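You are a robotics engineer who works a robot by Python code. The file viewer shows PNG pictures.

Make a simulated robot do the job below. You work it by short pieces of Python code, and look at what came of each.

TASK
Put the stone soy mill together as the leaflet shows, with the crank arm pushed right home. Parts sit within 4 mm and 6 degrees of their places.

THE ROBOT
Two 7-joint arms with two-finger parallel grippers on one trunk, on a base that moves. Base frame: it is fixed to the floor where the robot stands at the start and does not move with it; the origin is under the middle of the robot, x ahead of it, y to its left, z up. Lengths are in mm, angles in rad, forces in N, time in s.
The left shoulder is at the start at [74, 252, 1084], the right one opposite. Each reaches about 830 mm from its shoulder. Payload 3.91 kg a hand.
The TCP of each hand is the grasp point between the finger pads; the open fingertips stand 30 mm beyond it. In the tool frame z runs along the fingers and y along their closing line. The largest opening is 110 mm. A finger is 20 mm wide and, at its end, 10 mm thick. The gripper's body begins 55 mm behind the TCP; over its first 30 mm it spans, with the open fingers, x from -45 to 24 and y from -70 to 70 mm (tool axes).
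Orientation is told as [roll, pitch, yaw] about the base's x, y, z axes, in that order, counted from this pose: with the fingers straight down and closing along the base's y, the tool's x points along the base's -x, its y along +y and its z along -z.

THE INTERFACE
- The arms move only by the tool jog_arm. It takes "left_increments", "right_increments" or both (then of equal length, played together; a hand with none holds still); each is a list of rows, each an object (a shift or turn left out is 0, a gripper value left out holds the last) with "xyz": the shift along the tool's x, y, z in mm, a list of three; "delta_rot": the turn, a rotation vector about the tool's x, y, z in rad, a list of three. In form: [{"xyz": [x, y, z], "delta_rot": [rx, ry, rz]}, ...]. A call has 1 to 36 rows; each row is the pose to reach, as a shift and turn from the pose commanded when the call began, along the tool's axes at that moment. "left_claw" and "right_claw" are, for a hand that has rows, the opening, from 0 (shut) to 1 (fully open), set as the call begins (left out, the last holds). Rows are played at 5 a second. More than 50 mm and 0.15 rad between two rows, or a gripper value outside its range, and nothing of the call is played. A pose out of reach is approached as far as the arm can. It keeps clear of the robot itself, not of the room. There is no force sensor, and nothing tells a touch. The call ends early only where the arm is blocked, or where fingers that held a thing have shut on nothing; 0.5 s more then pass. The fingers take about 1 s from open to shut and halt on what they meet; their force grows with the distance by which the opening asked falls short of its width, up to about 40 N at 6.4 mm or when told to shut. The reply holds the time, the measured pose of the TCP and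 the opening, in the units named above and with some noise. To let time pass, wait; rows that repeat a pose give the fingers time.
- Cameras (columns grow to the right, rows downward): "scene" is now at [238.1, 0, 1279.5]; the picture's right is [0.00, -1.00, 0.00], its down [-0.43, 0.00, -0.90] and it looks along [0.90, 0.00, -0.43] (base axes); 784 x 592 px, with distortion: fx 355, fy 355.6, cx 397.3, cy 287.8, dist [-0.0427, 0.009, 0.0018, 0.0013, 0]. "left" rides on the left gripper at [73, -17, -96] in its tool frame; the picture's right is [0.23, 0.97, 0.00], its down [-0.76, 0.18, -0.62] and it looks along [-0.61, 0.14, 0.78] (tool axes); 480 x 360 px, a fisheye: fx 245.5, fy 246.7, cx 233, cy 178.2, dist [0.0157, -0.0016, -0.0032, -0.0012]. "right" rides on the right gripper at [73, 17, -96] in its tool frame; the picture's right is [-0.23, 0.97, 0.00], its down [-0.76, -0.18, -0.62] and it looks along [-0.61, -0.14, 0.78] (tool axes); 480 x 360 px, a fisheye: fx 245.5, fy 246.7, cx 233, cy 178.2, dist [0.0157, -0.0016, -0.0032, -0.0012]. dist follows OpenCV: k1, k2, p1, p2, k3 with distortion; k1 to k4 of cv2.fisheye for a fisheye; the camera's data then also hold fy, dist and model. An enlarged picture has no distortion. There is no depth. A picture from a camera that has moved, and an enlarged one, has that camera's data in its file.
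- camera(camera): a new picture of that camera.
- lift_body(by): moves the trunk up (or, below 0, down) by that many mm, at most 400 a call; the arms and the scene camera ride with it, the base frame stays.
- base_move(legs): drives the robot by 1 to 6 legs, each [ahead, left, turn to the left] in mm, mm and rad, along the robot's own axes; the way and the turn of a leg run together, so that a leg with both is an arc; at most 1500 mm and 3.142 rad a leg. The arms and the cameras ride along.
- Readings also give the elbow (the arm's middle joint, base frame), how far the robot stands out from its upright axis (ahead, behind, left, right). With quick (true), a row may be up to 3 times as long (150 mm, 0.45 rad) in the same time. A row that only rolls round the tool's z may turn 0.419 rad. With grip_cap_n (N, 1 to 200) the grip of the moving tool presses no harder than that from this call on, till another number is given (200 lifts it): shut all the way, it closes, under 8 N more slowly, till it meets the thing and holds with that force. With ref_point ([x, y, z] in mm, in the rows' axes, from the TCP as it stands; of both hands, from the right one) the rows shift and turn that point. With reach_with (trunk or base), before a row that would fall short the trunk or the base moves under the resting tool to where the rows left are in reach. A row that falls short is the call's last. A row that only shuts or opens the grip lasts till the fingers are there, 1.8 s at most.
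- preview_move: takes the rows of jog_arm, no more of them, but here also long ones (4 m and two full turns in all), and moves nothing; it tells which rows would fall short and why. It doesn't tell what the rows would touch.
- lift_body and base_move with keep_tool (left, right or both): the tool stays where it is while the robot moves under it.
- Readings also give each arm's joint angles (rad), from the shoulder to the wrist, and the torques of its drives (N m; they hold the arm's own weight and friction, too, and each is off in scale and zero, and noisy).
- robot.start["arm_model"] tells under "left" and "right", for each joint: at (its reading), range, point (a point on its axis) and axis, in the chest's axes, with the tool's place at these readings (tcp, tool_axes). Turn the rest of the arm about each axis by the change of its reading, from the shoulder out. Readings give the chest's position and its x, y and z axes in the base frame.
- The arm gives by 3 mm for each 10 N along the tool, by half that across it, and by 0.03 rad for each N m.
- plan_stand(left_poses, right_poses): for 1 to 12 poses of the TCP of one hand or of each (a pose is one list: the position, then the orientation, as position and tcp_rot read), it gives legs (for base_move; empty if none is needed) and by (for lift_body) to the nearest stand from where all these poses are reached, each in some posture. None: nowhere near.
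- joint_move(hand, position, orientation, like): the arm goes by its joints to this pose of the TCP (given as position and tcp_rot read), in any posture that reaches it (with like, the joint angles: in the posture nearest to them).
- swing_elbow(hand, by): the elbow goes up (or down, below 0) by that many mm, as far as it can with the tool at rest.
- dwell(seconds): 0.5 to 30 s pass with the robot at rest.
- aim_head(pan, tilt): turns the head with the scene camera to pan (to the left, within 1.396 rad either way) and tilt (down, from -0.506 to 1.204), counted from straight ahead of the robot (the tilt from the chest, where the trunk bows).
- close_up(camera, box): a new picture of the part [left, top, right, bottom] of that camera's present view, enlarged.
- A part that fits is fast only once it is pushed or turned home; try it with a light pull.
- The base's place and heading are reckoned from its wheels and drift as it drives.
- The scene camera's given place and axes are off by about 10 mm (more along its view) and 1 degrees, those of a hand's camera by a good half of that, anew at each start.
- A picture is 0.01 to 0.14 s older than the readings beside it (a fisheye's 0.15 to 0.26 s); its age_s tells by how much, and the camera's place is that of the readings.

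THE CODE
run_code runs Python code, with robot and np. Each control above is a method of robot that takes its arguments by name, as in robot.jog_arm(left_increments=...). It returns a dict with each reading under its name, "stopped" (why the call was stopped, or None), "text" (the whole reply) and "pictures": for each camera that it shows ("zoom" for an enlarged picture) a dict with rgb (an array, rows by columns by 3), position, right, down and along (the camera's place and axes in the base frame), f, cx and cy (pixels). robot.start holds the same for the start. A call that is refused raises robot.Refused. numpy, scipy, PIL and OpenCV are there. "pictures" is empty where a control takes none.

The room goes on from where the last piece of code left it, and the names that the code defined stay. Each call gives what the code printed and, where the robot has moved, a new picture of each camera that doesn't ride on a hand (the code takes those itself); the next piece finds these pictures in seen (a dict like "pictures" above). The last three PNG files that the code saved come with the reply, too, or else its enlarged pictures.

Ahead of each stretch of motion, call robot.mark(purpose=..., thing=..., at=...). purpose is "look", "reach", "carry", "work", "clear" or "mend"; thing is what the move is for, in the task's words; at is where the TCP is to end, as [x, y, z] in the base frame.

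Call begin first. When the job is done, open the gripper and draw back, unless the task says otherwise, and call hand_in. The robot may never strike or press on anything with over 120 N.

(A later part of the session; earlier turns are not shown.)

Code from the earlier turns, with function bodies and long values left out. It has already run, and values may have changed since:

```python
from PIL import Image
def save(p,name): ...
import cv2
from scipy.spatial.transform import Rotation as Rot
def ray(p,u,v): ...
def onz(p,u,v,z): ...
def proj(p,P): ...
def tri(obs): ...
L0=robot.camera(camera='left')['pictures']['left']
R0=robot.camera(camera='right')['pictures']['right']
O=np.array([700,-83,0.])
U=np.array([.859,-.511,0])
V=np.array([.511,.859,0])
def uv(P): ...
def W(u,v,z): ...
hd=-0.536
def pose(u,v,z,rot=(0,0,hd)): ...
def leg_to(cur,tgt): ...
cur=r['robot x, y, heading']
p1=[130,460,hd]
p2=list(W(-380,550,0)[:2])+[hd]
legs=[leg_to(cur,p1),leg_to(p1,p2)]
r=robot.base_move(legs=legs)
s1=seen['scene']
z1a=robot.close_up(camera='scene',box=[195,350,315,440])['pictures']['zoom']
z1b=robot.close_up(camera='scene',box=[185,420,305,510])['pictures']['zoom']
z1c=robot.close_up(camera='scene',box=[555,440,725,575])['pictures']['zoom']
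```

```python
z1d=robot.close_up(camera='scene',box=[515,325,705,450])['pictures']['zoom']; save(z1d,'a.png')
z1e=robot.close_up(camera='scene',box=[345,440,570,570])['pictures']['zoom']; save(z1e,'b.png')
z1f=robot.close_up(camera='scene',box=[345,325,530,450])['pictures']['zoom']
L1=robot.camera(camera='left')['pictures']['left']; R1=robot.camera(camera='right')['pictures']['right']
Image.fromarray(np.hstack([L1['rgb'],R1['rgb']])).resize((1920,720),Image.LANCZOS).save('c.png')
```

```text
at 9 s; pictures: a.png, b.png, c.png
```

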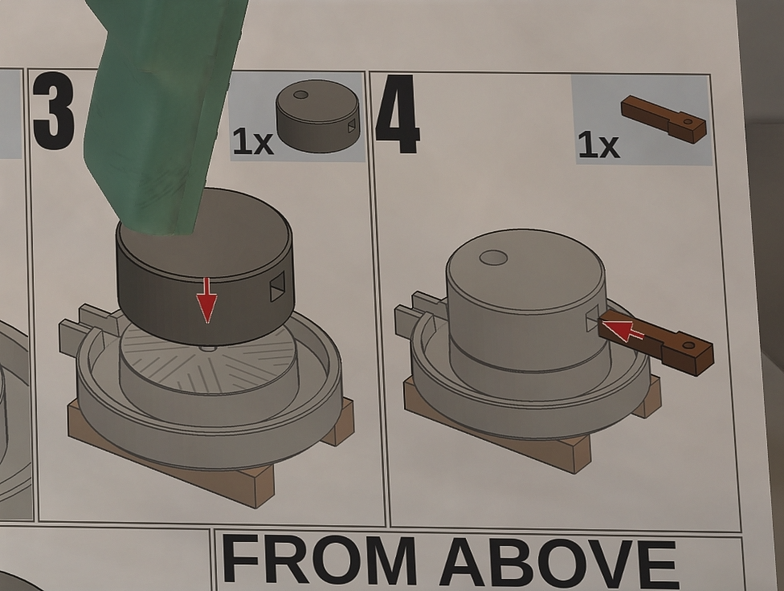

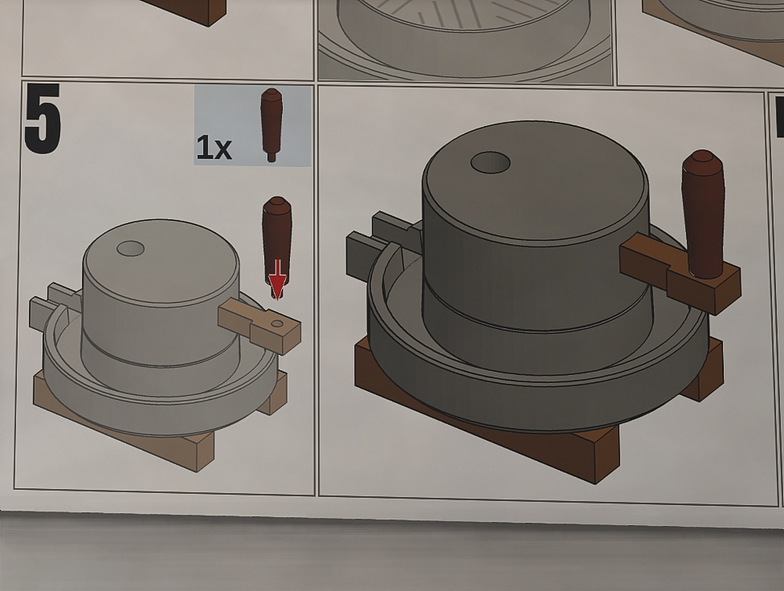

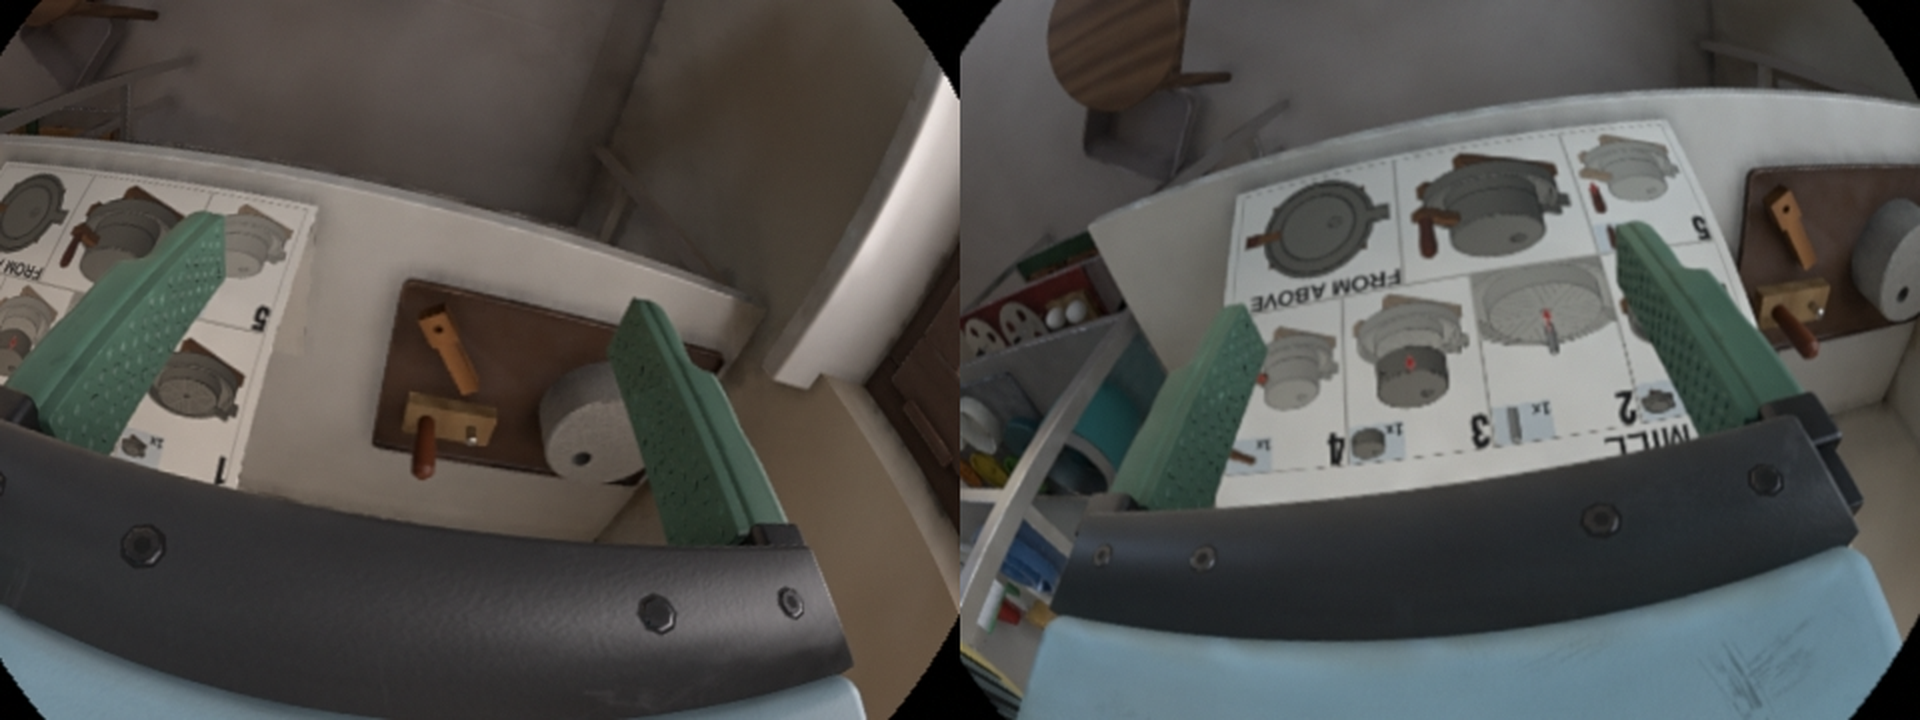

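```python
def T(obs):
    X,e=tri(obs); return uv(X),np.round(e,1)
print('pin top',T([(L1,471/2,440/2),(R1,(1821-960)/2,312/2),(z1a,267,297)]))
print('handle top',T([(L1,423/2,472/2),(R1,(1811-960)/2,353/2),(z1a,435,104)]))
print('crank hole',T([(L1,438/2,328/2),(R1,(1787-960)/2,210/2),(z1b,416,365)]))
print('feed hole',T([(L1,582/2,459/2),(R1,(1903-960)/2,295/2)]))
print('leaflet BL',T([(L1,316/2,206/2),(R1,(1672-960)/2,120/2),(s1,341,567)]))
print('leaflet TL',T([(L1,238/2,489/2),(s1,345,305)]))
print('table FL',uv(onz(L1,765/2,303/2,850)),'FR',uv(onz(R1,(1090-960)/2,228/2,850)))
robot.mark(purpose='reach',thing='pin',at=[1007.8,557.3,1340.0])
r=robot.lift_body(by=160); print(r['text'])
```

```text
pin top (array([274.338, 797.778, 895.243]), array([3.4, 1.8, 5.1]))
handle top (array([281.018, 747.433, 948.053]), array([3.7, 3.2, 6.7]))
crank hole (array([149.162, 732.152, 873.914]), array([2.3, 2.9, 4. ]))
feed hole (array([257.167, 923.583, 917.61 ]), array([0.7, 0.7]))
leaflet BL (array([ 50.754, 598.138, 867.309]), array([4.2, 3.8, 4.6]))
leaflet TL (array([ 158.837,  599.49 , 1103.227]), array([9.9, 9.9]))
table FL [  37.56  1085.415  850.   ] FR [ 26.131  16.565 850.   ]
t: 11.9
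left_position: [1011.5, 556.8, 1337.9]
left_tcp_rot: [0.0, 0.004, -0.521]
left_opening: 110.2
left_joint angles: [2.162, 0.641, -1.222, 1.864, 2.138, -2.011, 1.421]
left_joint torques: [20.65, -1.9, 6.62, -2.51, 0.07, 0.01, 0.0]
left_elbow: [1085.4, 816.6, 1384.6]
right_position: [916.1, 238.6, 1335.6]
right_tcp_rot: [0.0, 0.005, -0.525]
right_opening: 110.2
right_joint angles: [2.152, 0.553, -1.321, 1.606, -1.15, 2.007, -1.944]
right_joint torques: [15.53, -1.27, 6.6, -1.5, 0.1, 0.19, 0.02]
right_elbow: [683.0, 93.5, 1386.5]
trunk travel left (down, up): [-508.0, 6.0]
robot x, y, heading: [643.5, 580.2, -0.529]
stands out: [453.0, 280.0, 501.0, 476.0]
chest position: [637.5, 583.6, 1257.6]
chest axes: [[0.8552, -0.4949, -0.1542], [0.5009, 0.8655, 0.0], [0.1334, -0.0772, 0.988]]
head pan, tilt: [0.0, 0.445]
at 12 s; pictures: scene
```

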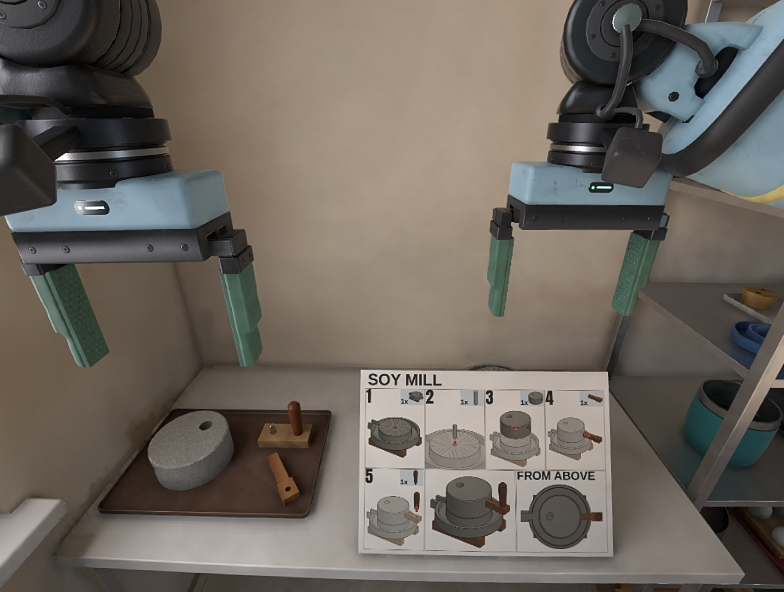

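```python
s2=seen['scene']; r2=r
print({k:v for k,v in s2.items() if k!='rgb'}, uv(s2['position']), uv(s1['position']))
z2a=robot.close_up(camera='scene',box=[225,390,345,460])['pictures']['zoom']; save(z2a,'a.png')
z2b=robot.close_up(camera='scene',box=[225,435,345,520])['pictures']['zoom']; save(z2b,'b.png')
z2c=robot.close_up(camera='scene',box=[130,400,255,498])['pictures']['zoom']; save(z2c,'c.png')
L2=robot.camera(camera='left')['pictures']['left']; R2=robot.camera(camera='right')['pictures']['right']
```

```text
{'position': array([ 754.1,  515.2, 1462.9]), 'right': array([-0.501, -0.866,  0.   ]), 'down': array([-0.373,  0.216, -0.902]), 'along': array([ 0.781, -0.452, -0.431]), 'f': 355.0, 'cx': 397.3, 'cy': 287.8, 'fy': 355.6, 'dist': array([-0.043,  0.009,  0.002,  0.001,  0.   ]), 'model': 'radial', 'age_s': 0.027} [-259.208  541.499 1462.9  ] [-148.439  541.801 1279.6  ]
at 12 s; pictures: a.png, b.png, c.png
```

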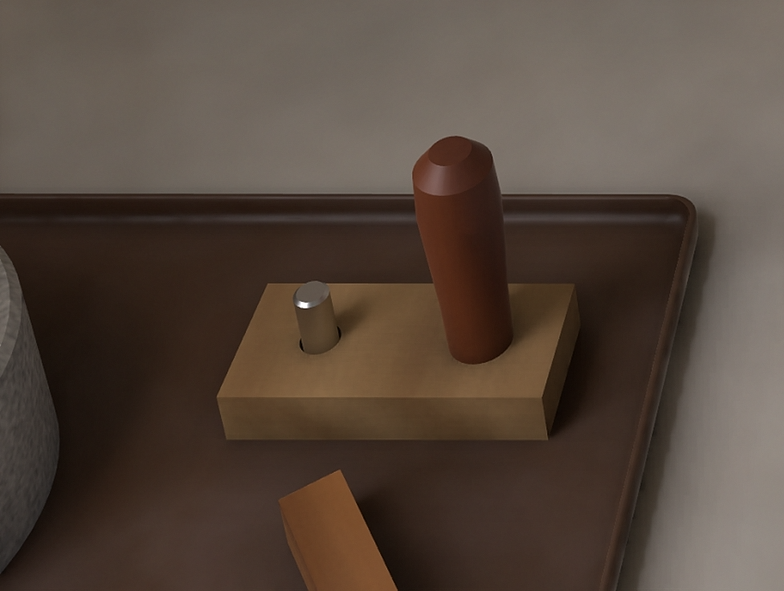

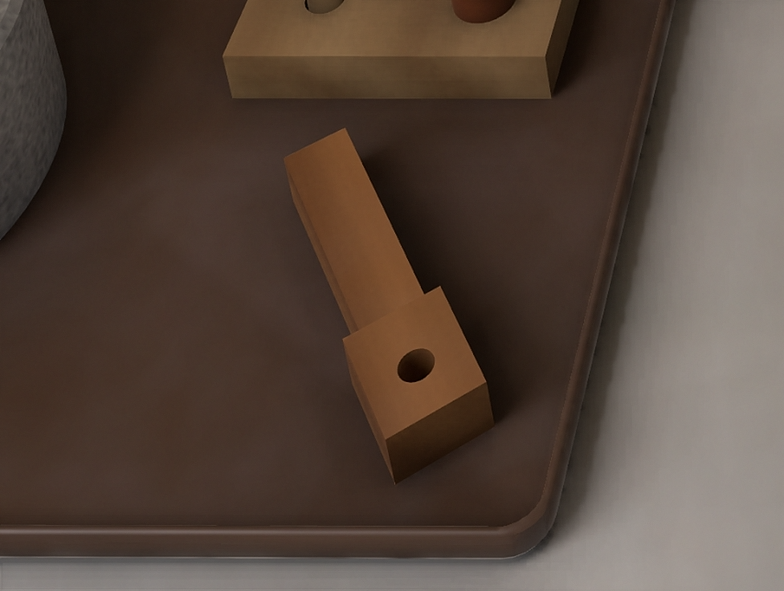

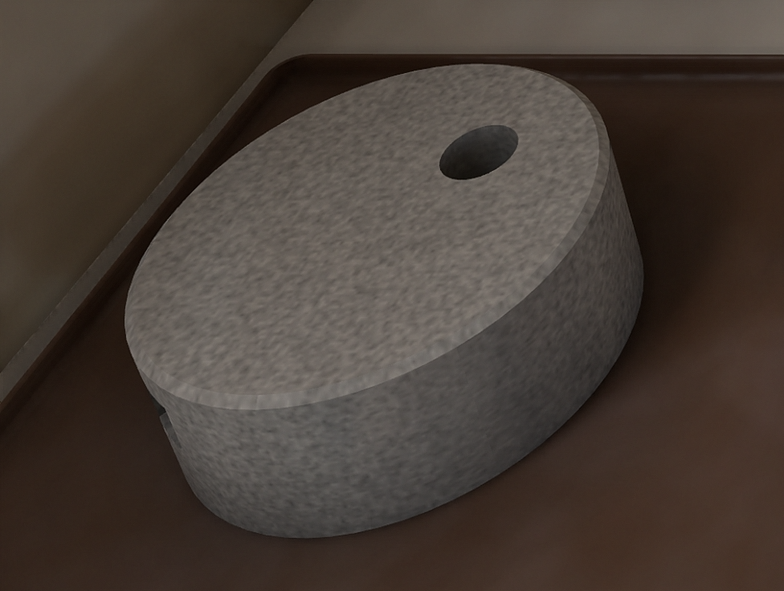

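```python
hd=-0.525
O=W(28,16,0); U=np.array([np.cos(hd),np.sin(hd),0]); V=np.array([-np.sin(hd),np.cos(hd),0]); Z=np.array([0,0,1.])
TB=np.stack([U,V,Z],1)
print('robot',uv([643.5,580.2,0]))
print('pin top',T([(z2a,311,292),(z1a,267,297)]))
print('handle top',T([(z2a,449,151),(z1a,435,104)]))
print('crank hole',T([(z2b,416,365.5),(z1b,416,365)]))
for z in (873,):
  print('block',[uv(onz(z1a,*q,z)) for q in [(138,429),(560,429),(613,296),(223,296)]])
  print('block',[uv(onz(z2a,*q,z)) for q in [(217,397),(542,397),(575,284),(268,284)]])
  c=[uv(onz(z1b,*q,z)) for q in [(274,103),(359,66),(438,273),(460,262),(510,386),(363,463),(321,330),(343,319),(416,365)]]
  print('crank',c); print([np.linalg.norm(c[i]-c[(i+1)%8]) for i in range(8)])
print('block bottom',[uv(onz(z1a,*q,853)) for q in [(155,486),(570,486)]], 'crank bottom',[uv(onz(z1b,*q,853)) for q in [(381,524),(524,445)]])
def circfit(P):
    P=np.array(P)[:,:2];A=np.c_[2*P,np.ones(len(P))];s=np.linalg.lstsq(A,(P**2).sum(1),rcond=None)[0]
    rr=np.sqrt(s[2]+s[0]**2+s[1]**2);return s[:2],rr,np.abs(np.linalg.norm(P-s[:2],axis=1)-rr).max()
print('stone top',circfit([uv(onz(z2c,*q,914)) for q in [(125,320),(250,410),(400,378),(550,266),(610,150),(160,387)]]))
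print('stone bot',circfit([uv(onz(z2c,*q,855)) for q in [(305,538),(450,507),(580,410),(644,280),(200,500)]]))
print('feed',circfit([uv(onz(z2c,*q,917)) for q in [(439.5,164),(462,180),(518,140),(497,125)]]))
print('pin',circfit([uv(onz(z1a,*q,894)) for q in [(243,305),(262,316),(292,295),(275,285)]]))
print('crank hole',circfit([uv(onz(z1b,*q,873)) for q in [(390,372),(408,387),(442.5,357),(424,343)]]))
print('handle',circfit([uv(onz(z1a,*q,940)) for q in [(387,138),(420,159),(493,116),(465,148)]]),circfit([uv(onz(z1a,*q,873)) for q in [(446,376),(475,389),(529,356),(510,379)]]))
print('wall',uv(onz(s2,203,364,850)),uv(onz(s2,350,368,850)),'table',uv(onz(s2,53,557,850)),uv(onz(s2,745,575,850)))
print('leaflet',T([(s2,361,370),(s1,345,305)]),T([(s2,608,372),(s1,694,307)]),uv(onz(s2,359,553,852)),uv(onz(s2,613,556,852)))
print('sill',T([(s2,65,500),(L1,812/2,388/2)]))
Image.fromarray(np.hstack([L2['rgb'],R2['rgb']])).resize((1920,720),Image.LANCZOS).save('c.png')
```

```text
robot [-409.466  529.899    0.   ]
pin top (array([287.145, 804.561, 859.371]), array([1.3, 1.3]))
handle top (array([284.507, 748.224, 924.893]), array([1.2, 1.2]))
crank hole (array([152.879, 735.751, 836.338]), array([1.3, 1.3]))
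block [array([229.247, 807.367, 873.   ]), array([229.206, 706.647, 873.   ]), array([274.151, 706.557, 873.   ]), array([274.2  , 806.693, 873.   ])]
block [array([230.302, 814.864, 873.   ]), array([230.339, 711.885, 873.   ]), array([276.316, 711.417, 873.   ]), array([276.279, 814.328, 873.   ])]
crank [array([192.408, 775.828, 873.   ]), array([202.958, 760.884, 873.   ]), array([148.552, 722.063, 873.   ]), array([151.177, 718.437, 873.   ]), array([123.04 , 698.129, 873.   ]), array([107.071, 720.774, 873.   ]), array([135.365, 740.883, 873.   ]), array([137.857, 737.445, 873.   ]), array([127.591, 718.544, 873.   ])]
[np.float64(18.29214680749144), np.float64(66.8359872996972), np.float64(4.4761627078019215), np.float64(34.70113169773261), np.float64(27.709245098156103), np.float64(34.71210810052188), np.float64(4.2459359599895645), np.float64(66.70146784980146)]
block bottom [array([230.66 , 808.389, 853.   ]), array([230.621, 707.515, 853.   ])] crank bottom [array([108.199, 721.603, 853.   ]), array([124.529, 699.138, 853.   ])]
stone top (array([201.732, 932.887]), np.float64(70.00273087504405), np.float64(1.5557213243318841))
stone bot (array([200.703, 931.676]), np.float64(69.7816370751415), np.float64(0.7900898340025293))
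feed (array([227.334, 910.998]), np.float64(11.987347658977676), np.float64(0.032905527633904086))
pin (array([249.706, 780.829]), np.float64(5.437180123067827), np.float64(0.07748859850532863))
crank hole (array([127.641, 718.498]), np.float64(4.861303580247013), np.float64(0.0468742247489331))
handle (array([258.025, 734.138]), np.float64(11.876094547830514), np.float64(0.10840111867496205)) (array([251.974, 731.434]), np.float64(10.029676611260607), np.float64(0.1139101070306765))
wall [ 509.222 1072.944  850.   ] [495.331 658.378 850.   ] table [  19.269 1074.897  850.   ] [ -2.404   3.532 850.   ]
leaflet (array([ 193.509,  589.578, 1084.262]), array([0.4, 0.4])) (array([ 191.096,  175.336, 1081.754]), array([1.3, 1.3])) [ 33.152 589.871 852.   ] [ 25.868 191.78  852.   ]
sill (array([ -76.1  ,  841.075, 1148.76 ]), array([3.3, 3.3]))
at 12 s; pictures: c.png
```

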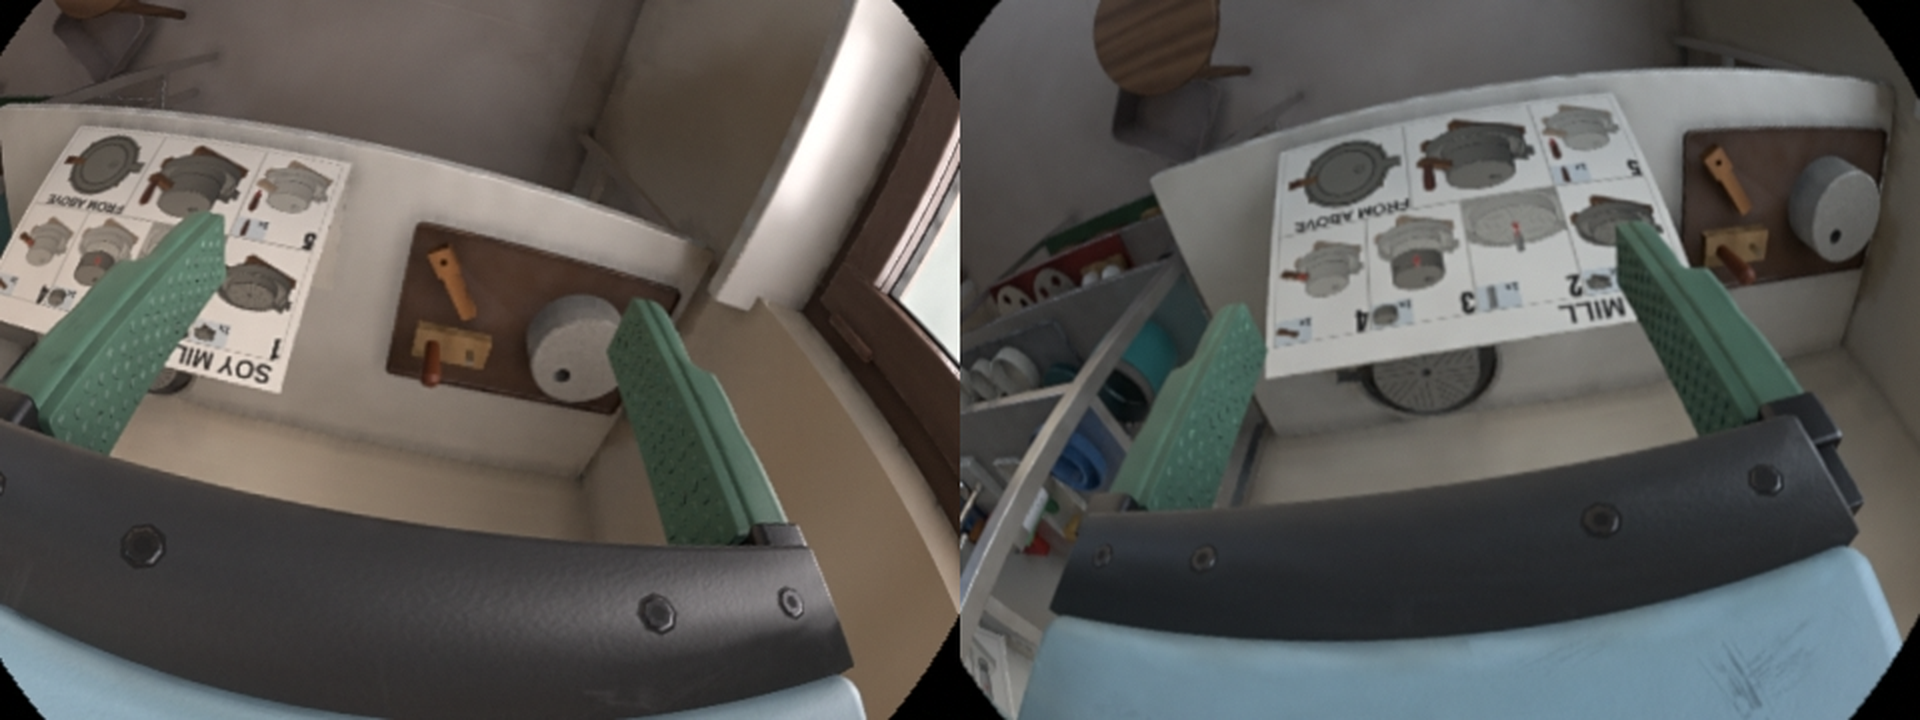

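```python
f1=robot.close_up(camera='scene',box=[170,260,320,375])['pictures']['zoom']; save(f1,'a.png')
f2=robot.close_up(camera='scene',box=[10,260,160,375])['pictures']['zoom']; save(f2,'b.png')
f3=robot.close_up(camera='left',box=[280,135,400,225])['pictures']['zoom']
f4=robot.close_up(camera='left',box=[20,90,140,180])['pictures']['zoom']
print({k:v for k,v in f3.items() if k!='rgb'},f3['rgb'].shape)
print({k:v for k,v in L2.items() if k!='rgb'})
Image.fromarray(np.hstack([f4['rgb'],f3['rgb']])).save('c.png')
```

```text
{'position': array([ 939.8,  577.1, 1435. ]), 'right': array([ 0.291,  0.957, -0.001]), 'down': array([ 0.751, -0.227,  0.62 ]), 'along': array([ 0.593, -0.181, -0.784]), 'f': 774.6, 'cx': -150.4, 'cy': 232.9, 'age_s': 0.215} (480, 480, 3)
{'position': array([ 939.8,  577.1, 1435. ]), 'right': array([ 0.291,  0.957, -0.001]), 'down': array([ 0.751, -0.227,  0.62 ]), 'along': array([ 0.593, -0.181, -0.784]), 'f': 245.5, 'cx': 233.0, 'cy': 178.2, 'fy': 246.7, 'dist': array([ 0.016, -0.002, -0.003, -0.001]), 'model': 'fisheye', 'age_s': 0.215}
at 12 s; pictures: a.png, b.png, c.png
```

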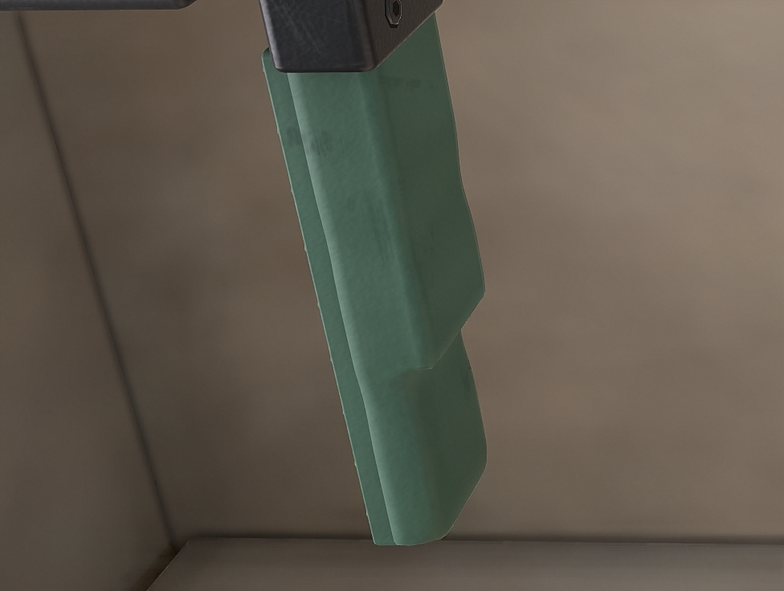

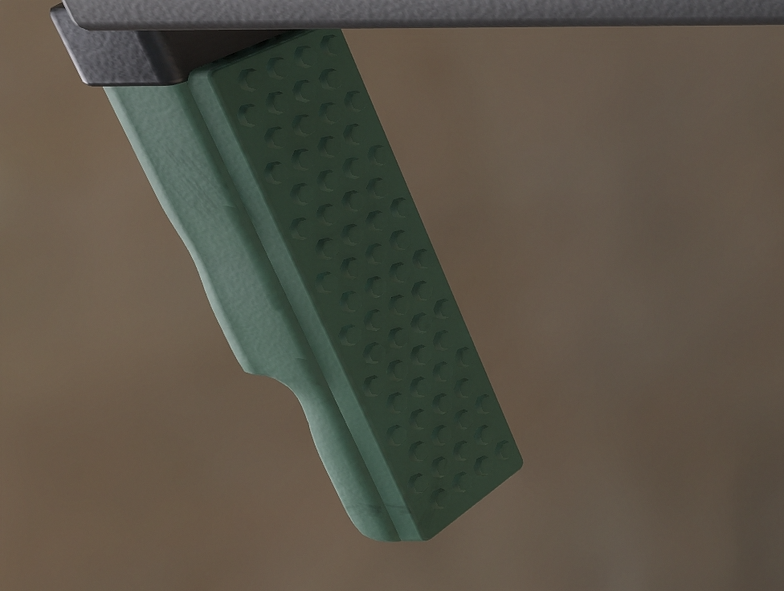

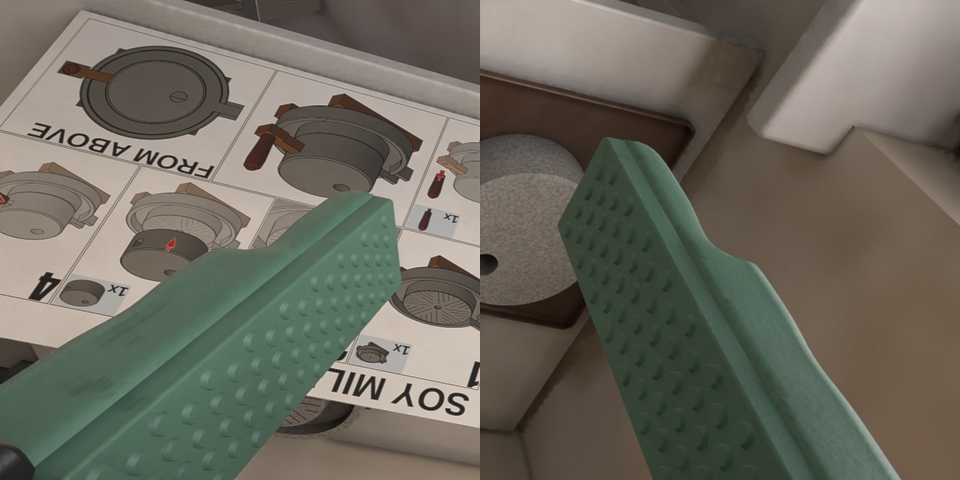

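```python
for u_ in range(80,440,40):
    print(u_,onz(L0,u_,0,0)[:2],onz(L0,u_,0,250)[:2],onz(L0,u_,0,800)[:2],'|',onz(R0,u_,0,0)[:2],onz(R0,u_,0,250)[:2])
print('lower shelf',T([(L1,130/2,86/2),(L2,165/2,78/2)]))
print('leg foot',uv(onz(L1,191/2,60/2,0)),uv(onz(L1,598/2,150/2,0)),uv(onz(R2,(1678-960)/2,42/2,0)))
print('stool leg',uv(onz(L1,158/2,15/2,0)),uv(onz(R2,(1251-960)/2,71/2,0)))
print('wall floor',uv(onz(L1,660/2,10/2,0)),uv(onz(L1,612/2,120/2,0)))
print('sill',T([(L2,716/2,298/2),(L1,778/2,379/2),(s2,32,498)]),T([(L2,755/2,309/2),(L1,812/2,388/2),(s2,65,500)]))
print('leaflet TL',T([(L1,238/2,489/2),(L2,281/2,391/2)]),'TR',T([(R2,(1268-960)/2,378/2),(s2,608,372)]))
print('mill',uv(onz(R2,(1426-960)/2,372/2,932)))
m2=robot.close_up(camera='right',box=[183,150,283,225])['pictures']['zoom']; save(m2,'a.png')
AM=robot.start['arm_model']
def fk(side,q):
    m=AM[side];R=np.eye(3);t=np.zeros(3);pts=[];axs=[]
    for i in range(7):
        p=np.array(m['point'][i]);a=np.array(m['axis'][i]);a=a/np.linalg.norm(a)
        pts.append(R@p+t);axs.append(R@a)
        Ri=Rot.from_rotvec(a*(q[i]-m['at'][i])).as_matrix()
        t=t+R@(p-Ri@p);R=R@Ri
    return R@np.array(m['tcp'])+t,R@np.array(m['tool_axes']).T,np.array(pts),np.array(axs)
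def chest(r): return np.array(r['chest position']),np.array(r['chest axes']).T
R00=np.diag([-1.,1,-1])
def rpy2R(rpy): return Rot.from_euler('xyz',rpy).as_matrix()@R00
def R2rpy(R): return Rot.from_matrix(R@R00).as_euler('xyz')
for s in('left','right'):
    p,R,pts,_=fk(s,r2[s+'_joint angles']);cp,cR=chest(r2)
    print(cp+cR@p,r2[s+'_position'],R2rpy(cR@R),r2[s+'_tcp_rot'],cp+cR@pts[3],r2[s+'_elbow'])
    print(np.linalg.norm(np.diff(np.vstack([pts,p]),axis=0),axis=1),np.linalg.norm(pts[3]-pts[1]),np.linalg.norm(pts[5]-pts[3]))
    print(fk(s,np.zeros(7)))
```

```text
80 [ 267.402 -675.703] [ 264.951 -514.343] [ 259.558 -159.35 ] | [ -21.392 -883.602] [  47.482 -737.631]
120 [ 269.616 -429.978] [ 266.731 -316.795] [260.383 -67.793] | [  88.816 -664.091] [ 136.071 -561.181]
160 [ 256.844 -215.865] [ 256.463 -144.662] [255.624  11.985] | [ 171.652 -466.352] [ 202.656 -402.233]
200 [231.111 -20.341] [235.775  12.527] [246.036  84.837] | [ 234.668 -279.589] [ 253.311 -252.108]
240 [192.621 165.716] [204.832 162.105] [231.695 154.162] | [282.068 -95.709] [ 291.412 -104.3  ]
280 [140.154 349.827] [162.651 310.119] [212.146 222.761] | [316.066  92.573] [318.74   47.047]
320 [ 70.902 539.391] [106.977 462.517] [186.343 293.393] | [337.404 293.13 ] [335.893 208.26 ]
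360 [-20.265 743.16 ] [ 33.685 626.334] [152.374 369.316] | [345.332 516.069] [342.265 387.465]
400 [-142.66   973.548] [-64.714 811.552] [106.77  455.159] | [336.961 776.623] [335.537 596.906]
lower shelf (array([ 67.027, -81.668, 215.065]), array([3.5, 3.5]))
leg foot [ 29.507 -29.975   0.   ] [  79.7   1088.614    0.   ] [  70.123 1106.298    0.   ]
stool leg [ -97.303 -148.387    0.   ] [ -86.488 -120.889    0.   ]
wall floor [-333.1   1125.413    0.   ] [ -10.214 1097.873    0.   ]
sill (array([  37.796, 1032.611,  979.498]), array([13. , 11.1, 22.3])) (array([  31.712, 1041.452,  991.098]), array([25.8,  8.8, 33.2]))
leaflet TL (array([298.502, 533.905, 991.369]), array([3., 3.])) TR (array([ 189.796,  170.815, 1080.549]), array([3.3, 3.3]))
mill [338.293 292.322 932.   ]
[1012.784  556.306 1338.933] [1011.5, 556.8, 1337.9] [-0.001  0.004 -0.522] [0.0, 0.004, -0.521] [1087.862  817.923 1383.664] [1085.4, 816.6, 1384.6]
[ 70.     99.866 234.822 102.725 208.948  54.983 135.004] 334.1114299784882 308.6431132714896
(array([  19.931,  251.912, -829.928]), array([[-1., -0., -0.],
       [-0.,  1.,  0.],
       [ 0.,  0., -1.]]), array([[  20.   ,  182.   ,    0.   ],
       [  20.   ,  252.   ,    0.   ],
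       [  20.018,  252.022,  -99.866],
       [  50.029,  252.028, -332.763],
       [  19.979,  251.964, -430.994],
       [  19.925,  251.942, -639.942],
       [  19.876,  251.897, -694.925]]), array([[ 0., -1.,  0.],
       [ 1.,  0., -0.],
       [ 0., -0.,  1.],
       [-0., -1., -0.],
       [ 0., -0.,  1.],
       [ 0., -1., -0.],
       [ 0., -0.,  1.]]))
[ 916.687  239.683 1335.637] [916.1, 238.6, 1335.6] [ 0.002  0.003 -0.527] [0.0, 0.005, -0.525] [ 685.807   91.175 1384.661] [683.0, 93.5, 1386.5]
[ 70.     99.857 234.846 102.742 208.869  55.034 134.987] 334.1362519231656 308.595829493128
(array([  19.727, -251.907, -829.939]), array([[-1.,  0., -0.],
       [ 0.,  1., -0.],
       [ 0., -0., -1.]]), array([[  20.   , -182.   ,    0.   ],
       [  20.   , -252.   ,    0.   ],
       [  19.991, -251.925,  -99.857],
       [  49.936, -251.889, -332.786],
       [  19.929, -251.904, -431.049],
       [  19.829, -251.957, -639.918],
       [  19.812, -251.893, -694.952]]), array([[ 0., -1.,  0.],
       [-1.,  0.,  0.],
       [-0.,  0., -1.],
       [-0., -1., -0.],
       [-0., -0., -1.],
       [-0., -1.,  0.],
       [-0., -0., -1.]]))
at 12 s; pictures: a.png
```

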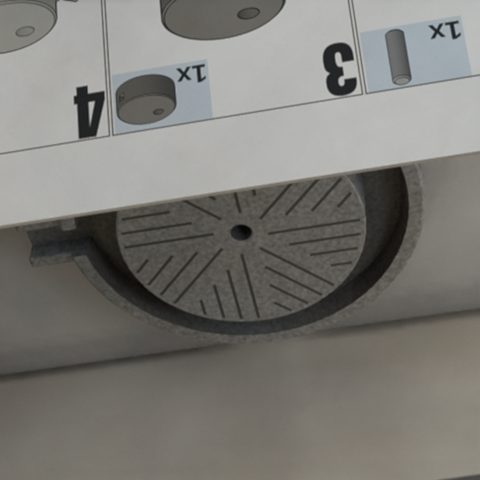

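```python
from scipy.optimize import least_squares
def Rt(yaw_deg,pitch_deg=0,roll_deg=0):
    return rpy2R([np.radians(roll_deg),np.radians(pitch_deg),hd+np.radians(yaw_deg)])
def chest_at(u,v,head_deg,z=1257.6):
    k=(z-1093.5)/164.1; x=55.1-62*k; pit=.539-.384*k; h=hd+np.radians(head_deg)
    return W(u,v,z)+x*np.array([np.cos(h),np.sin(h),0]),Rot.from_euler('xyz',[0,pit,h]).as_matrix()
def ik(side,P,R,ch,q0,w=0.3):
    cp,cR=ch;lo,hi=np.array(AM[side]['range']).T
    q0=np.clip(q0,lo+1e-3,hi-1e-3)
    def f(q):
        p,Rr,_,_=fk(side,q)
        return np.r_[cp+cR@p-P,300*Rot.from_matrix(R.T@cR@Rr).as_rotvec(),w*(q-q0)]
    s=least_squares(f,q0,bounds=(lo,hi));p,Rr,pts,_=fk(side,s.x)
    return s.x,np.linalg.norm(s.fun[:6]),uv(cp+cR@pts[3])
keys=[('pin above',(240,778,1030),20),('pin',(250,781,910),20),('up',(270,700,1150),10),('mill up',(330,295,1100),-10),('mill',(330,295,965),-10),
('up',(300,600,1150),10),('stone',(186,945,928),50),('up',(320,700,1100),25),('stone mill',(330,316,1050),0),('stone mill',(330,316,1007),0),('up',(300,600,1150),10),('crank',(128,718,888),35),('up',(320,680,1050),-30),('crank in',(330,460,984),-90),('crank in',(330,420,984),-90),('handle',(252,731,945),0),('handle in',(330,420,1050),-40)]
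for st in [(-290,390,-28,1257)]:
    ch=chest_at(*st);q=np.array(r2['left_joint angles']);print(st)
    for n,p,y in keys:
        q,e,el=ik('left',W(*p),Rt(y),ch,q);print(n,q,round(e,2),el.round())
```

```text
(-290, 390, -28, 1257)
pin above [ 1.762  1.764 -1.701  1.837  1.539 -1.48   0.912] 0.0 [ -35.  916. 1249.]
pin [ 1.59   1.631 -1.914  1.683  1.522 -1.093  0.9  ] 0.0 [   3.  898. 1243.]
up [ 1.974  1.536 -1.566  1.786  1.634 -1.814  0.921] 0.0 [  31.  880. 1264.]
mill up [ 1.792  0.434 -1.576  1.066  1.612 -1.619  0.947] 0.0 [ 170.  558. 1274.]
mill [ 1.589  0.408 -1.637  1.011  1.527 -1.401  0.926] 0.0 [ 166.  551. 1208.]
up [ 1.859  1.273 -1.477  1.698  1.638 -1.783  1.097] 0.0 [  95.  821. 1273.]
stone [ 1.748  1.953 -1.997  1.533  1.579 -1.164  0.941] 0.0 [ -98.  934. 1239.]
up [ 2.024  1.436 -1.799  1.594  1.612 -1.636  1.08 ] 0.0 [  57.  860. 1269.]
stone mill [ 1.786  0.498 -1.73   1.15   1.672 -1.472  1.131] 0.0 [ 173.  580. 1267.]
stone mill [ 1.72   0.489 -1.75   1.132  1.643 -1.403  1.126] 0.0 [ 173.  577. 1246.]
up [ 1.983  1.274 -1.63   1.698  1.669 -1.745  1.094] 0.0 [  93.  822. 1284.]
crank [ 1.673  1.77  -2.147  2.159  1.197 -1.053  1.585] 0.0 [ -42.  919. 1240.]
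up [ 1.963  1.403 -1.885  1.616  1.606 -1.488  0.17 ] 0.0 [  65.  853. 1264.]
crank in [ 1.753  0.875 -1.854  1.457  1.618 -1.311 -0.509] 0.0 [ 159.  705. 1252.]
crank in [ 1.743  0.771 -1.843  1.388  1.631 -1.316 -0.474] 0.0 [ 168.  671. 1250.]
handle [ 1.689  1.601 -1.894  1.794  1.488 -1.218  0.696] 0.0 [  12.  892. 1244.]
handle in [ 1.82   0.796 -1.761  1.421  1.654 -1.459  0.404] 0.0 [ 165.  679. 1272.]
at 12 s; pictures: none, as the robot has not moved
```

```python
cur=r['robot x, y, heading']
tgt=list(W(-290,390,0)[:2])+[hd-0.004+np.radians(-28)]
robot.mark(purpose='reach',thing='pin',at=[float(x) for x in W(80,380,1338)])
r=robot.base_move(legs=[leg_to(cur,tgt)]); print(r['text'])
r=robot.aim_head(pan=0.80,tilt=0.80); print(r['head pan, tilt'],r.get('cut short'))
print(uv(list(r['robot x, y, heading'][:2])+[0]),uv(r['left_position']),uv(r['right_position']))
```

```text
t: 14.1
left_position: [982.7, 206.5, 1339.9]
left_tcp_rot: [0.001, -0.002, -1.03]
left_opening: 110.2
left_joint angles: [2.164, 0.641, -1.22, 1.866, 2.138, -2.011, 1.421]
left_joint torques: [21.46, -1.87, 6.51, -2.91, 0.02, 0.01, 0.02]
left_elbow: [1174.7, 399.7, 1385.2]
right_position: [746.7, -24.6, 1336.3]
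right_tcp_rot: [0.0, 0.0, -1.032]
right_opening: 110.2
right_joint angles: [2.154, 0.553, -1.319, 1.607, -1.15, 2.009, -1.944]
right_joint torques: [15.52, -0.68, 6.46, -2.17, 0.08, 0.15, -0.05]
right_elbow: [471.2, -40.7, 1382.7]
trunk travel left (down, up): [-507.0, 7.0]
robot x, y, heading: [675.8, 402.0, -1.03]
stands out: [451.0, 280.0, 500.0, 476.0]
chest position: [668.9, 410.4, 1258.6]
chest axes: [[0.5084, -0.8475, -0.1529], [0.8576, 0.5144, 0.0005], [0.0782, -0.1313, 0.9882]]
head pan, tilt: [0.0, 0.445]
[0.799, 0.801] None
[-292.099  391.715    0.   ] [  71.451  377.172 1340.1  ] [ -17.108   58.809 1336.6  ]
at 16 s; pictures: scene
```

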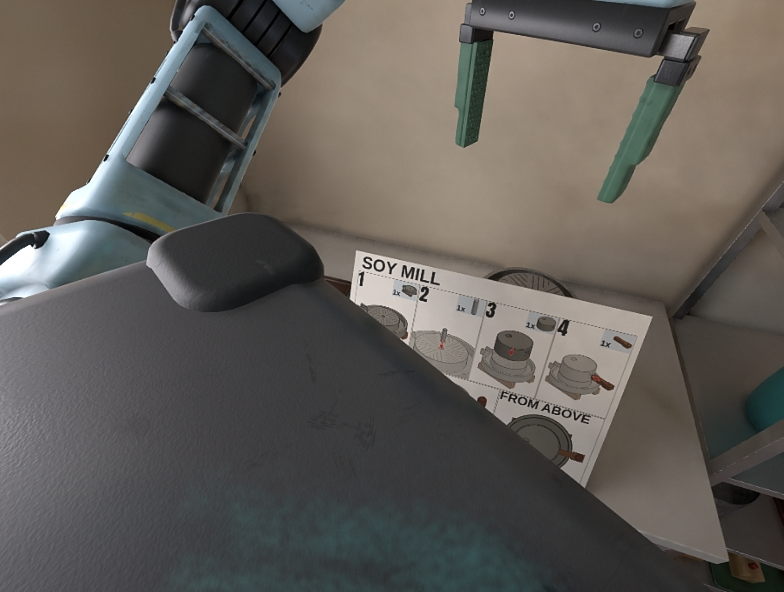

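```python
s3=seen['scene']; r3=r
def pose_of(r,side='left'): return np.array(r[side+'_position'],float),rpy2R(r[side+'_tcp_rot'])
def zoom_at(side,P,half=40,full=None):
    if full is None: full=robot.camera(camera=side)['pictures'][side]
    c=proj(full,P)[0]; h,w=full['rgb'].shape[:2]
    x=float(np.clip(c[0],half,w-half));y=float(np.clip(c[1],half,h-half))
    rr=robot.close_up(camera=side,box=[x-half,y-half,x+half,y+half])
    return rr['pictures']['zoom']
rr=robot.camera(camera='left'); print(rr['text'],rr.keys())
L3=rr['pictures']['left']; R3=robot.camera(camera='right')['pictures']['right']
for i in range(4):
    p=robot.camera(camera='left')['pictures']['left']; print(p['position'],p['along'].tolist(),p['right'].tolist())
Image.fromarray(np.hstack([L3['rgb'],R3['rgb']])).resize((1920,720),Image.LANCZOS).save('a.png')
m3=zoom_at('left',W(330,295,932),50,L3); m3r=zoom_at('right',W(330,295,932),50,R3)
print(m3['f'],m3['rgb'].shape,m3r['rgb'].shape)
Image.fromarray(np.hstack([m3['rgb'],m3r['rgb']])).resize((1920,960),Image.LANCZOS).save('b.png')
```

```text
taken dict_keys(['stopped', 'text', 'taken', 'pictures'])
[ 931.6  260.2 1436.3] [0.4354, -0.449, -0.7804] [0.7173, 0.6967, -0.0007]
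[ 931.6  260.2 1436.3] [0.4354, -0.449, -0.7804] [0.7173, 0.6967, -0.0007]
[ 931.6  260.2 1436.3] [0.4354, -0.449, -0.7804] [0.7173, 0.6967, -0.0007]
[ 931.6  260.2 1436.3] [0.4354, -0.449, -0.7804] [0.7173, 0.6967, -0.0007]
1133.0 (480, 480, 3) (480, 480, 3)
at 16 s; pictures: a.png, b.png
```

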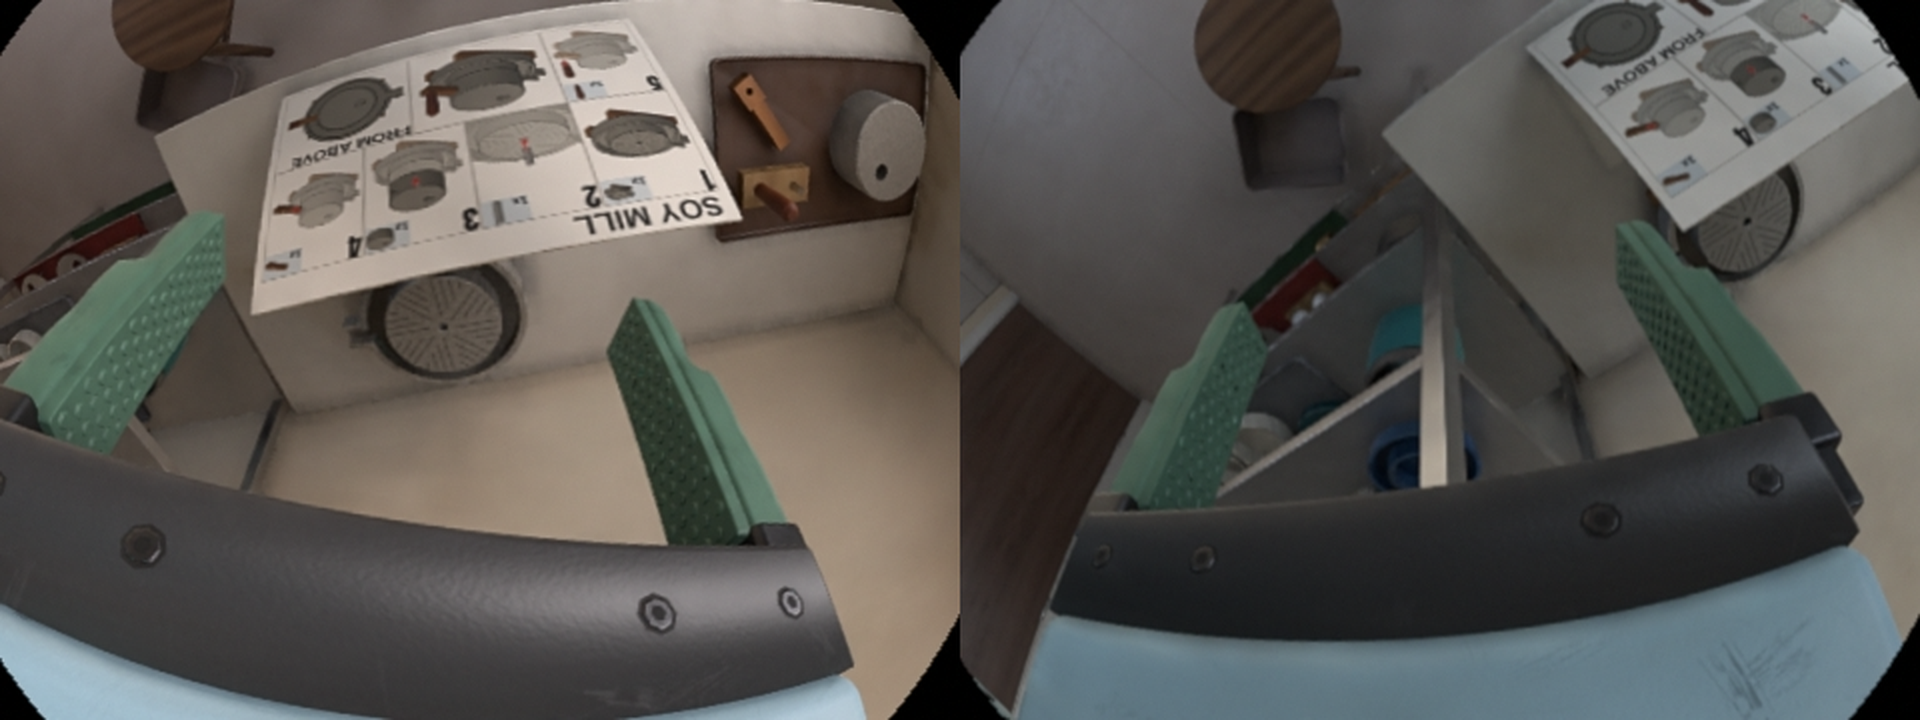

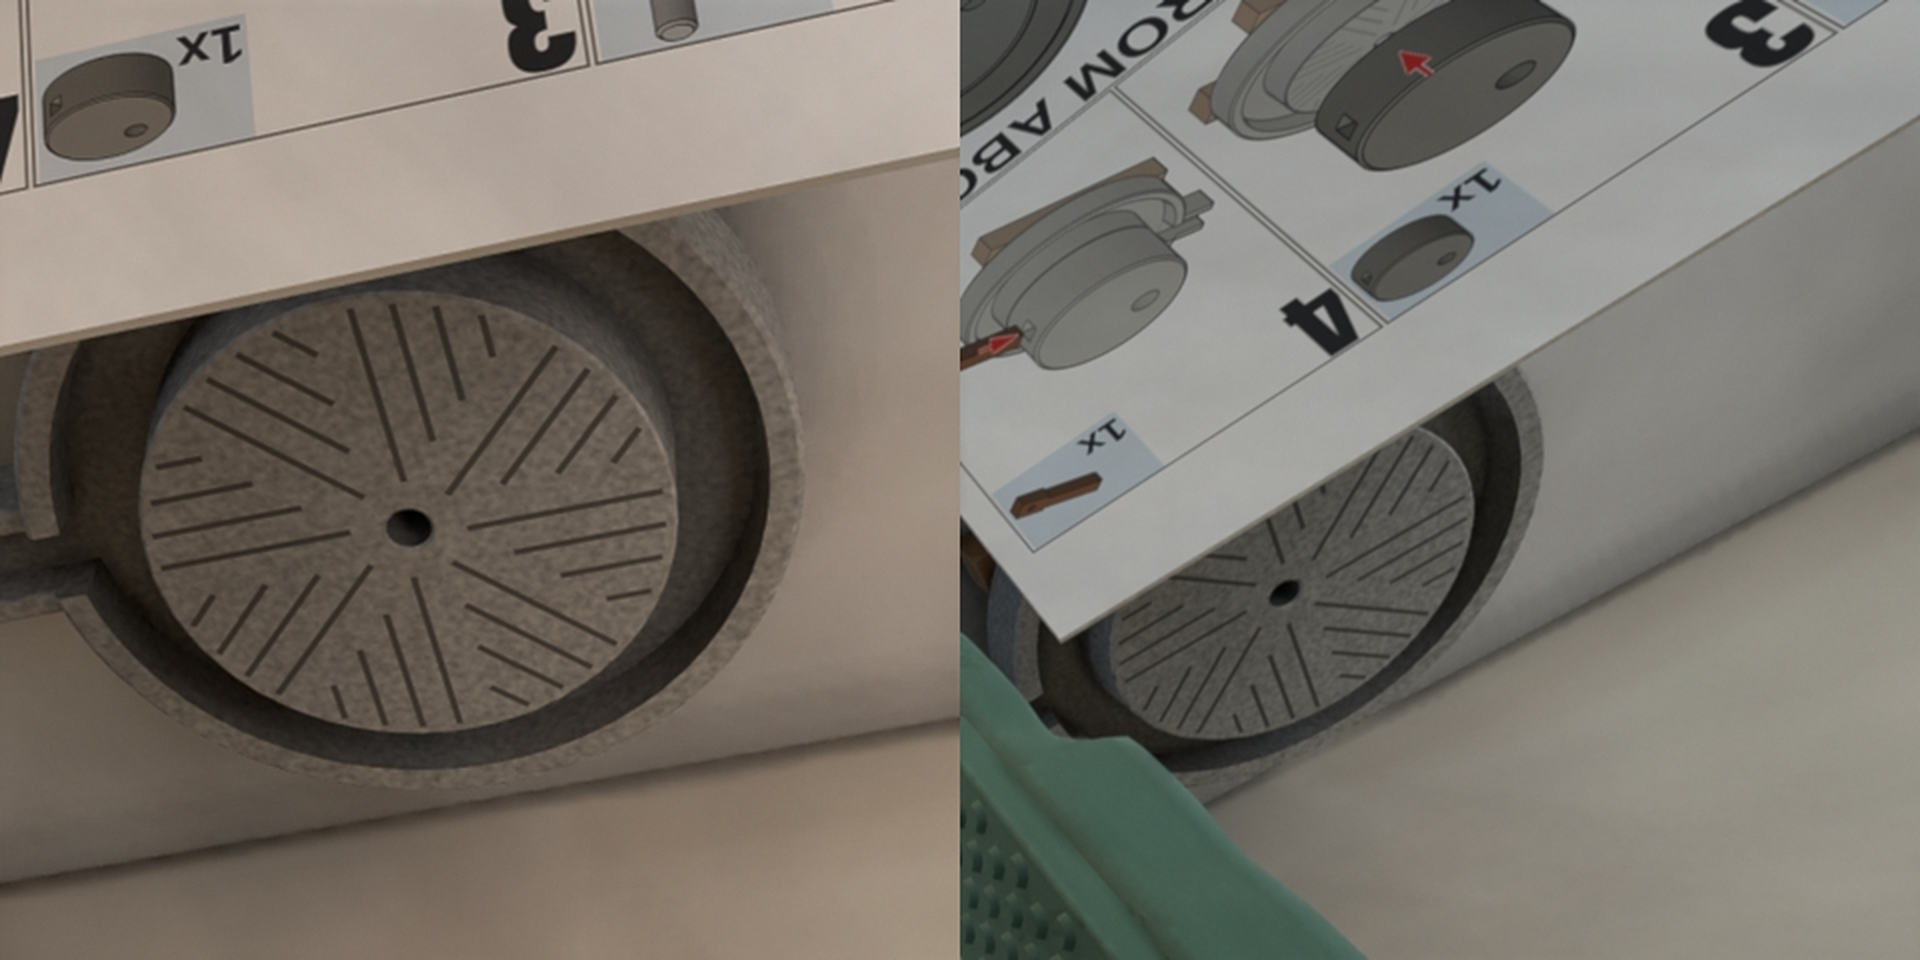

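```python
import time
print('mill',T([(m3,409/2-.25,527/2-.25),(m3r,(1284-960)/2-.25,592/2-.25)]))
_grid={}
def hires(side,S=4,region=(0,0,480,300),step=100):
    full=robot.camera(camera=side)['pictures'][side]
    out=dict(full);out['f']=full['f']*S;out['fy']=full['fy']*S;out['cx']=(full['cx']+.5)*S-.5;out['cy']=(full['cy']+.5)*S-.5
    Wd,Hd=480*S,360*S
    if S not in _grid:
        K=np.array([[out['f'],0,out['cx']],[0,out['fy'],out['cy']],[0,0,1.]])
        g=np.stack(np.meshgrid(np.arange(Wd),np.arange(Hd)),-1).reshape(1,-1,2).astype(np.float64)
        _grid[S]=cv2.fisheye.undistortPoints(g,K,np.array(full['dist'],float)[:4]).reshape(Hd,Wd,2).astype(np.float32)
    n=_grid[S]
    acc=cv2.resize(full['rgb'],(Wd,Hd),interpolation=cv2.INTER_CUBIC).astype(np.float32)*1e-3;ws=np.full((Hd,Wd),1e-3,np.float32)
    x0,y0,x1,y1=region
    nx=int(np.ceil((x1-x0)/step));ny=int(np.ceil((y1-y0)/step))
    for x in np.linspace(x0,x1-step,nx):
        for y in np.linspace(y0,y1-step,ny):
            try: z=robot.close_up(camera=side,box=[float(x),float(y),float(x+step),float(y+step)])['pictures']['zoom']
            except Exception as e: print('tile',x,y,e); continue
            mx=n[...,0]*z['f']+z['cx'];my=n[...,1]*z['f']+z['cy'];h,w=z['rgb'].shape[:2]
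            wt=np.clip(np.minimum(np.minimum(mx,w-1-mx),np.minimum(my,h-1-my))/40,0,1).astype(np.float32)
            acc+=cv2.remap(z['rgb'],mx,my,cv2.INTER_CUBIC).astype(np.float32)*wt[...,None];ws+=wt
    out['rgb']=np.clip(acc/ws[...,None],0,255).astype(np.uint8)
    return out
t=time.time();H3=hires('left');print(time.time()-t)
save(H3,'a.png')
```

```text
mill (array([325.656, 276.132, 944.962]), array([1.7, 1.7]))
17.19209384918213
at 16 s; pictures: a.png
```

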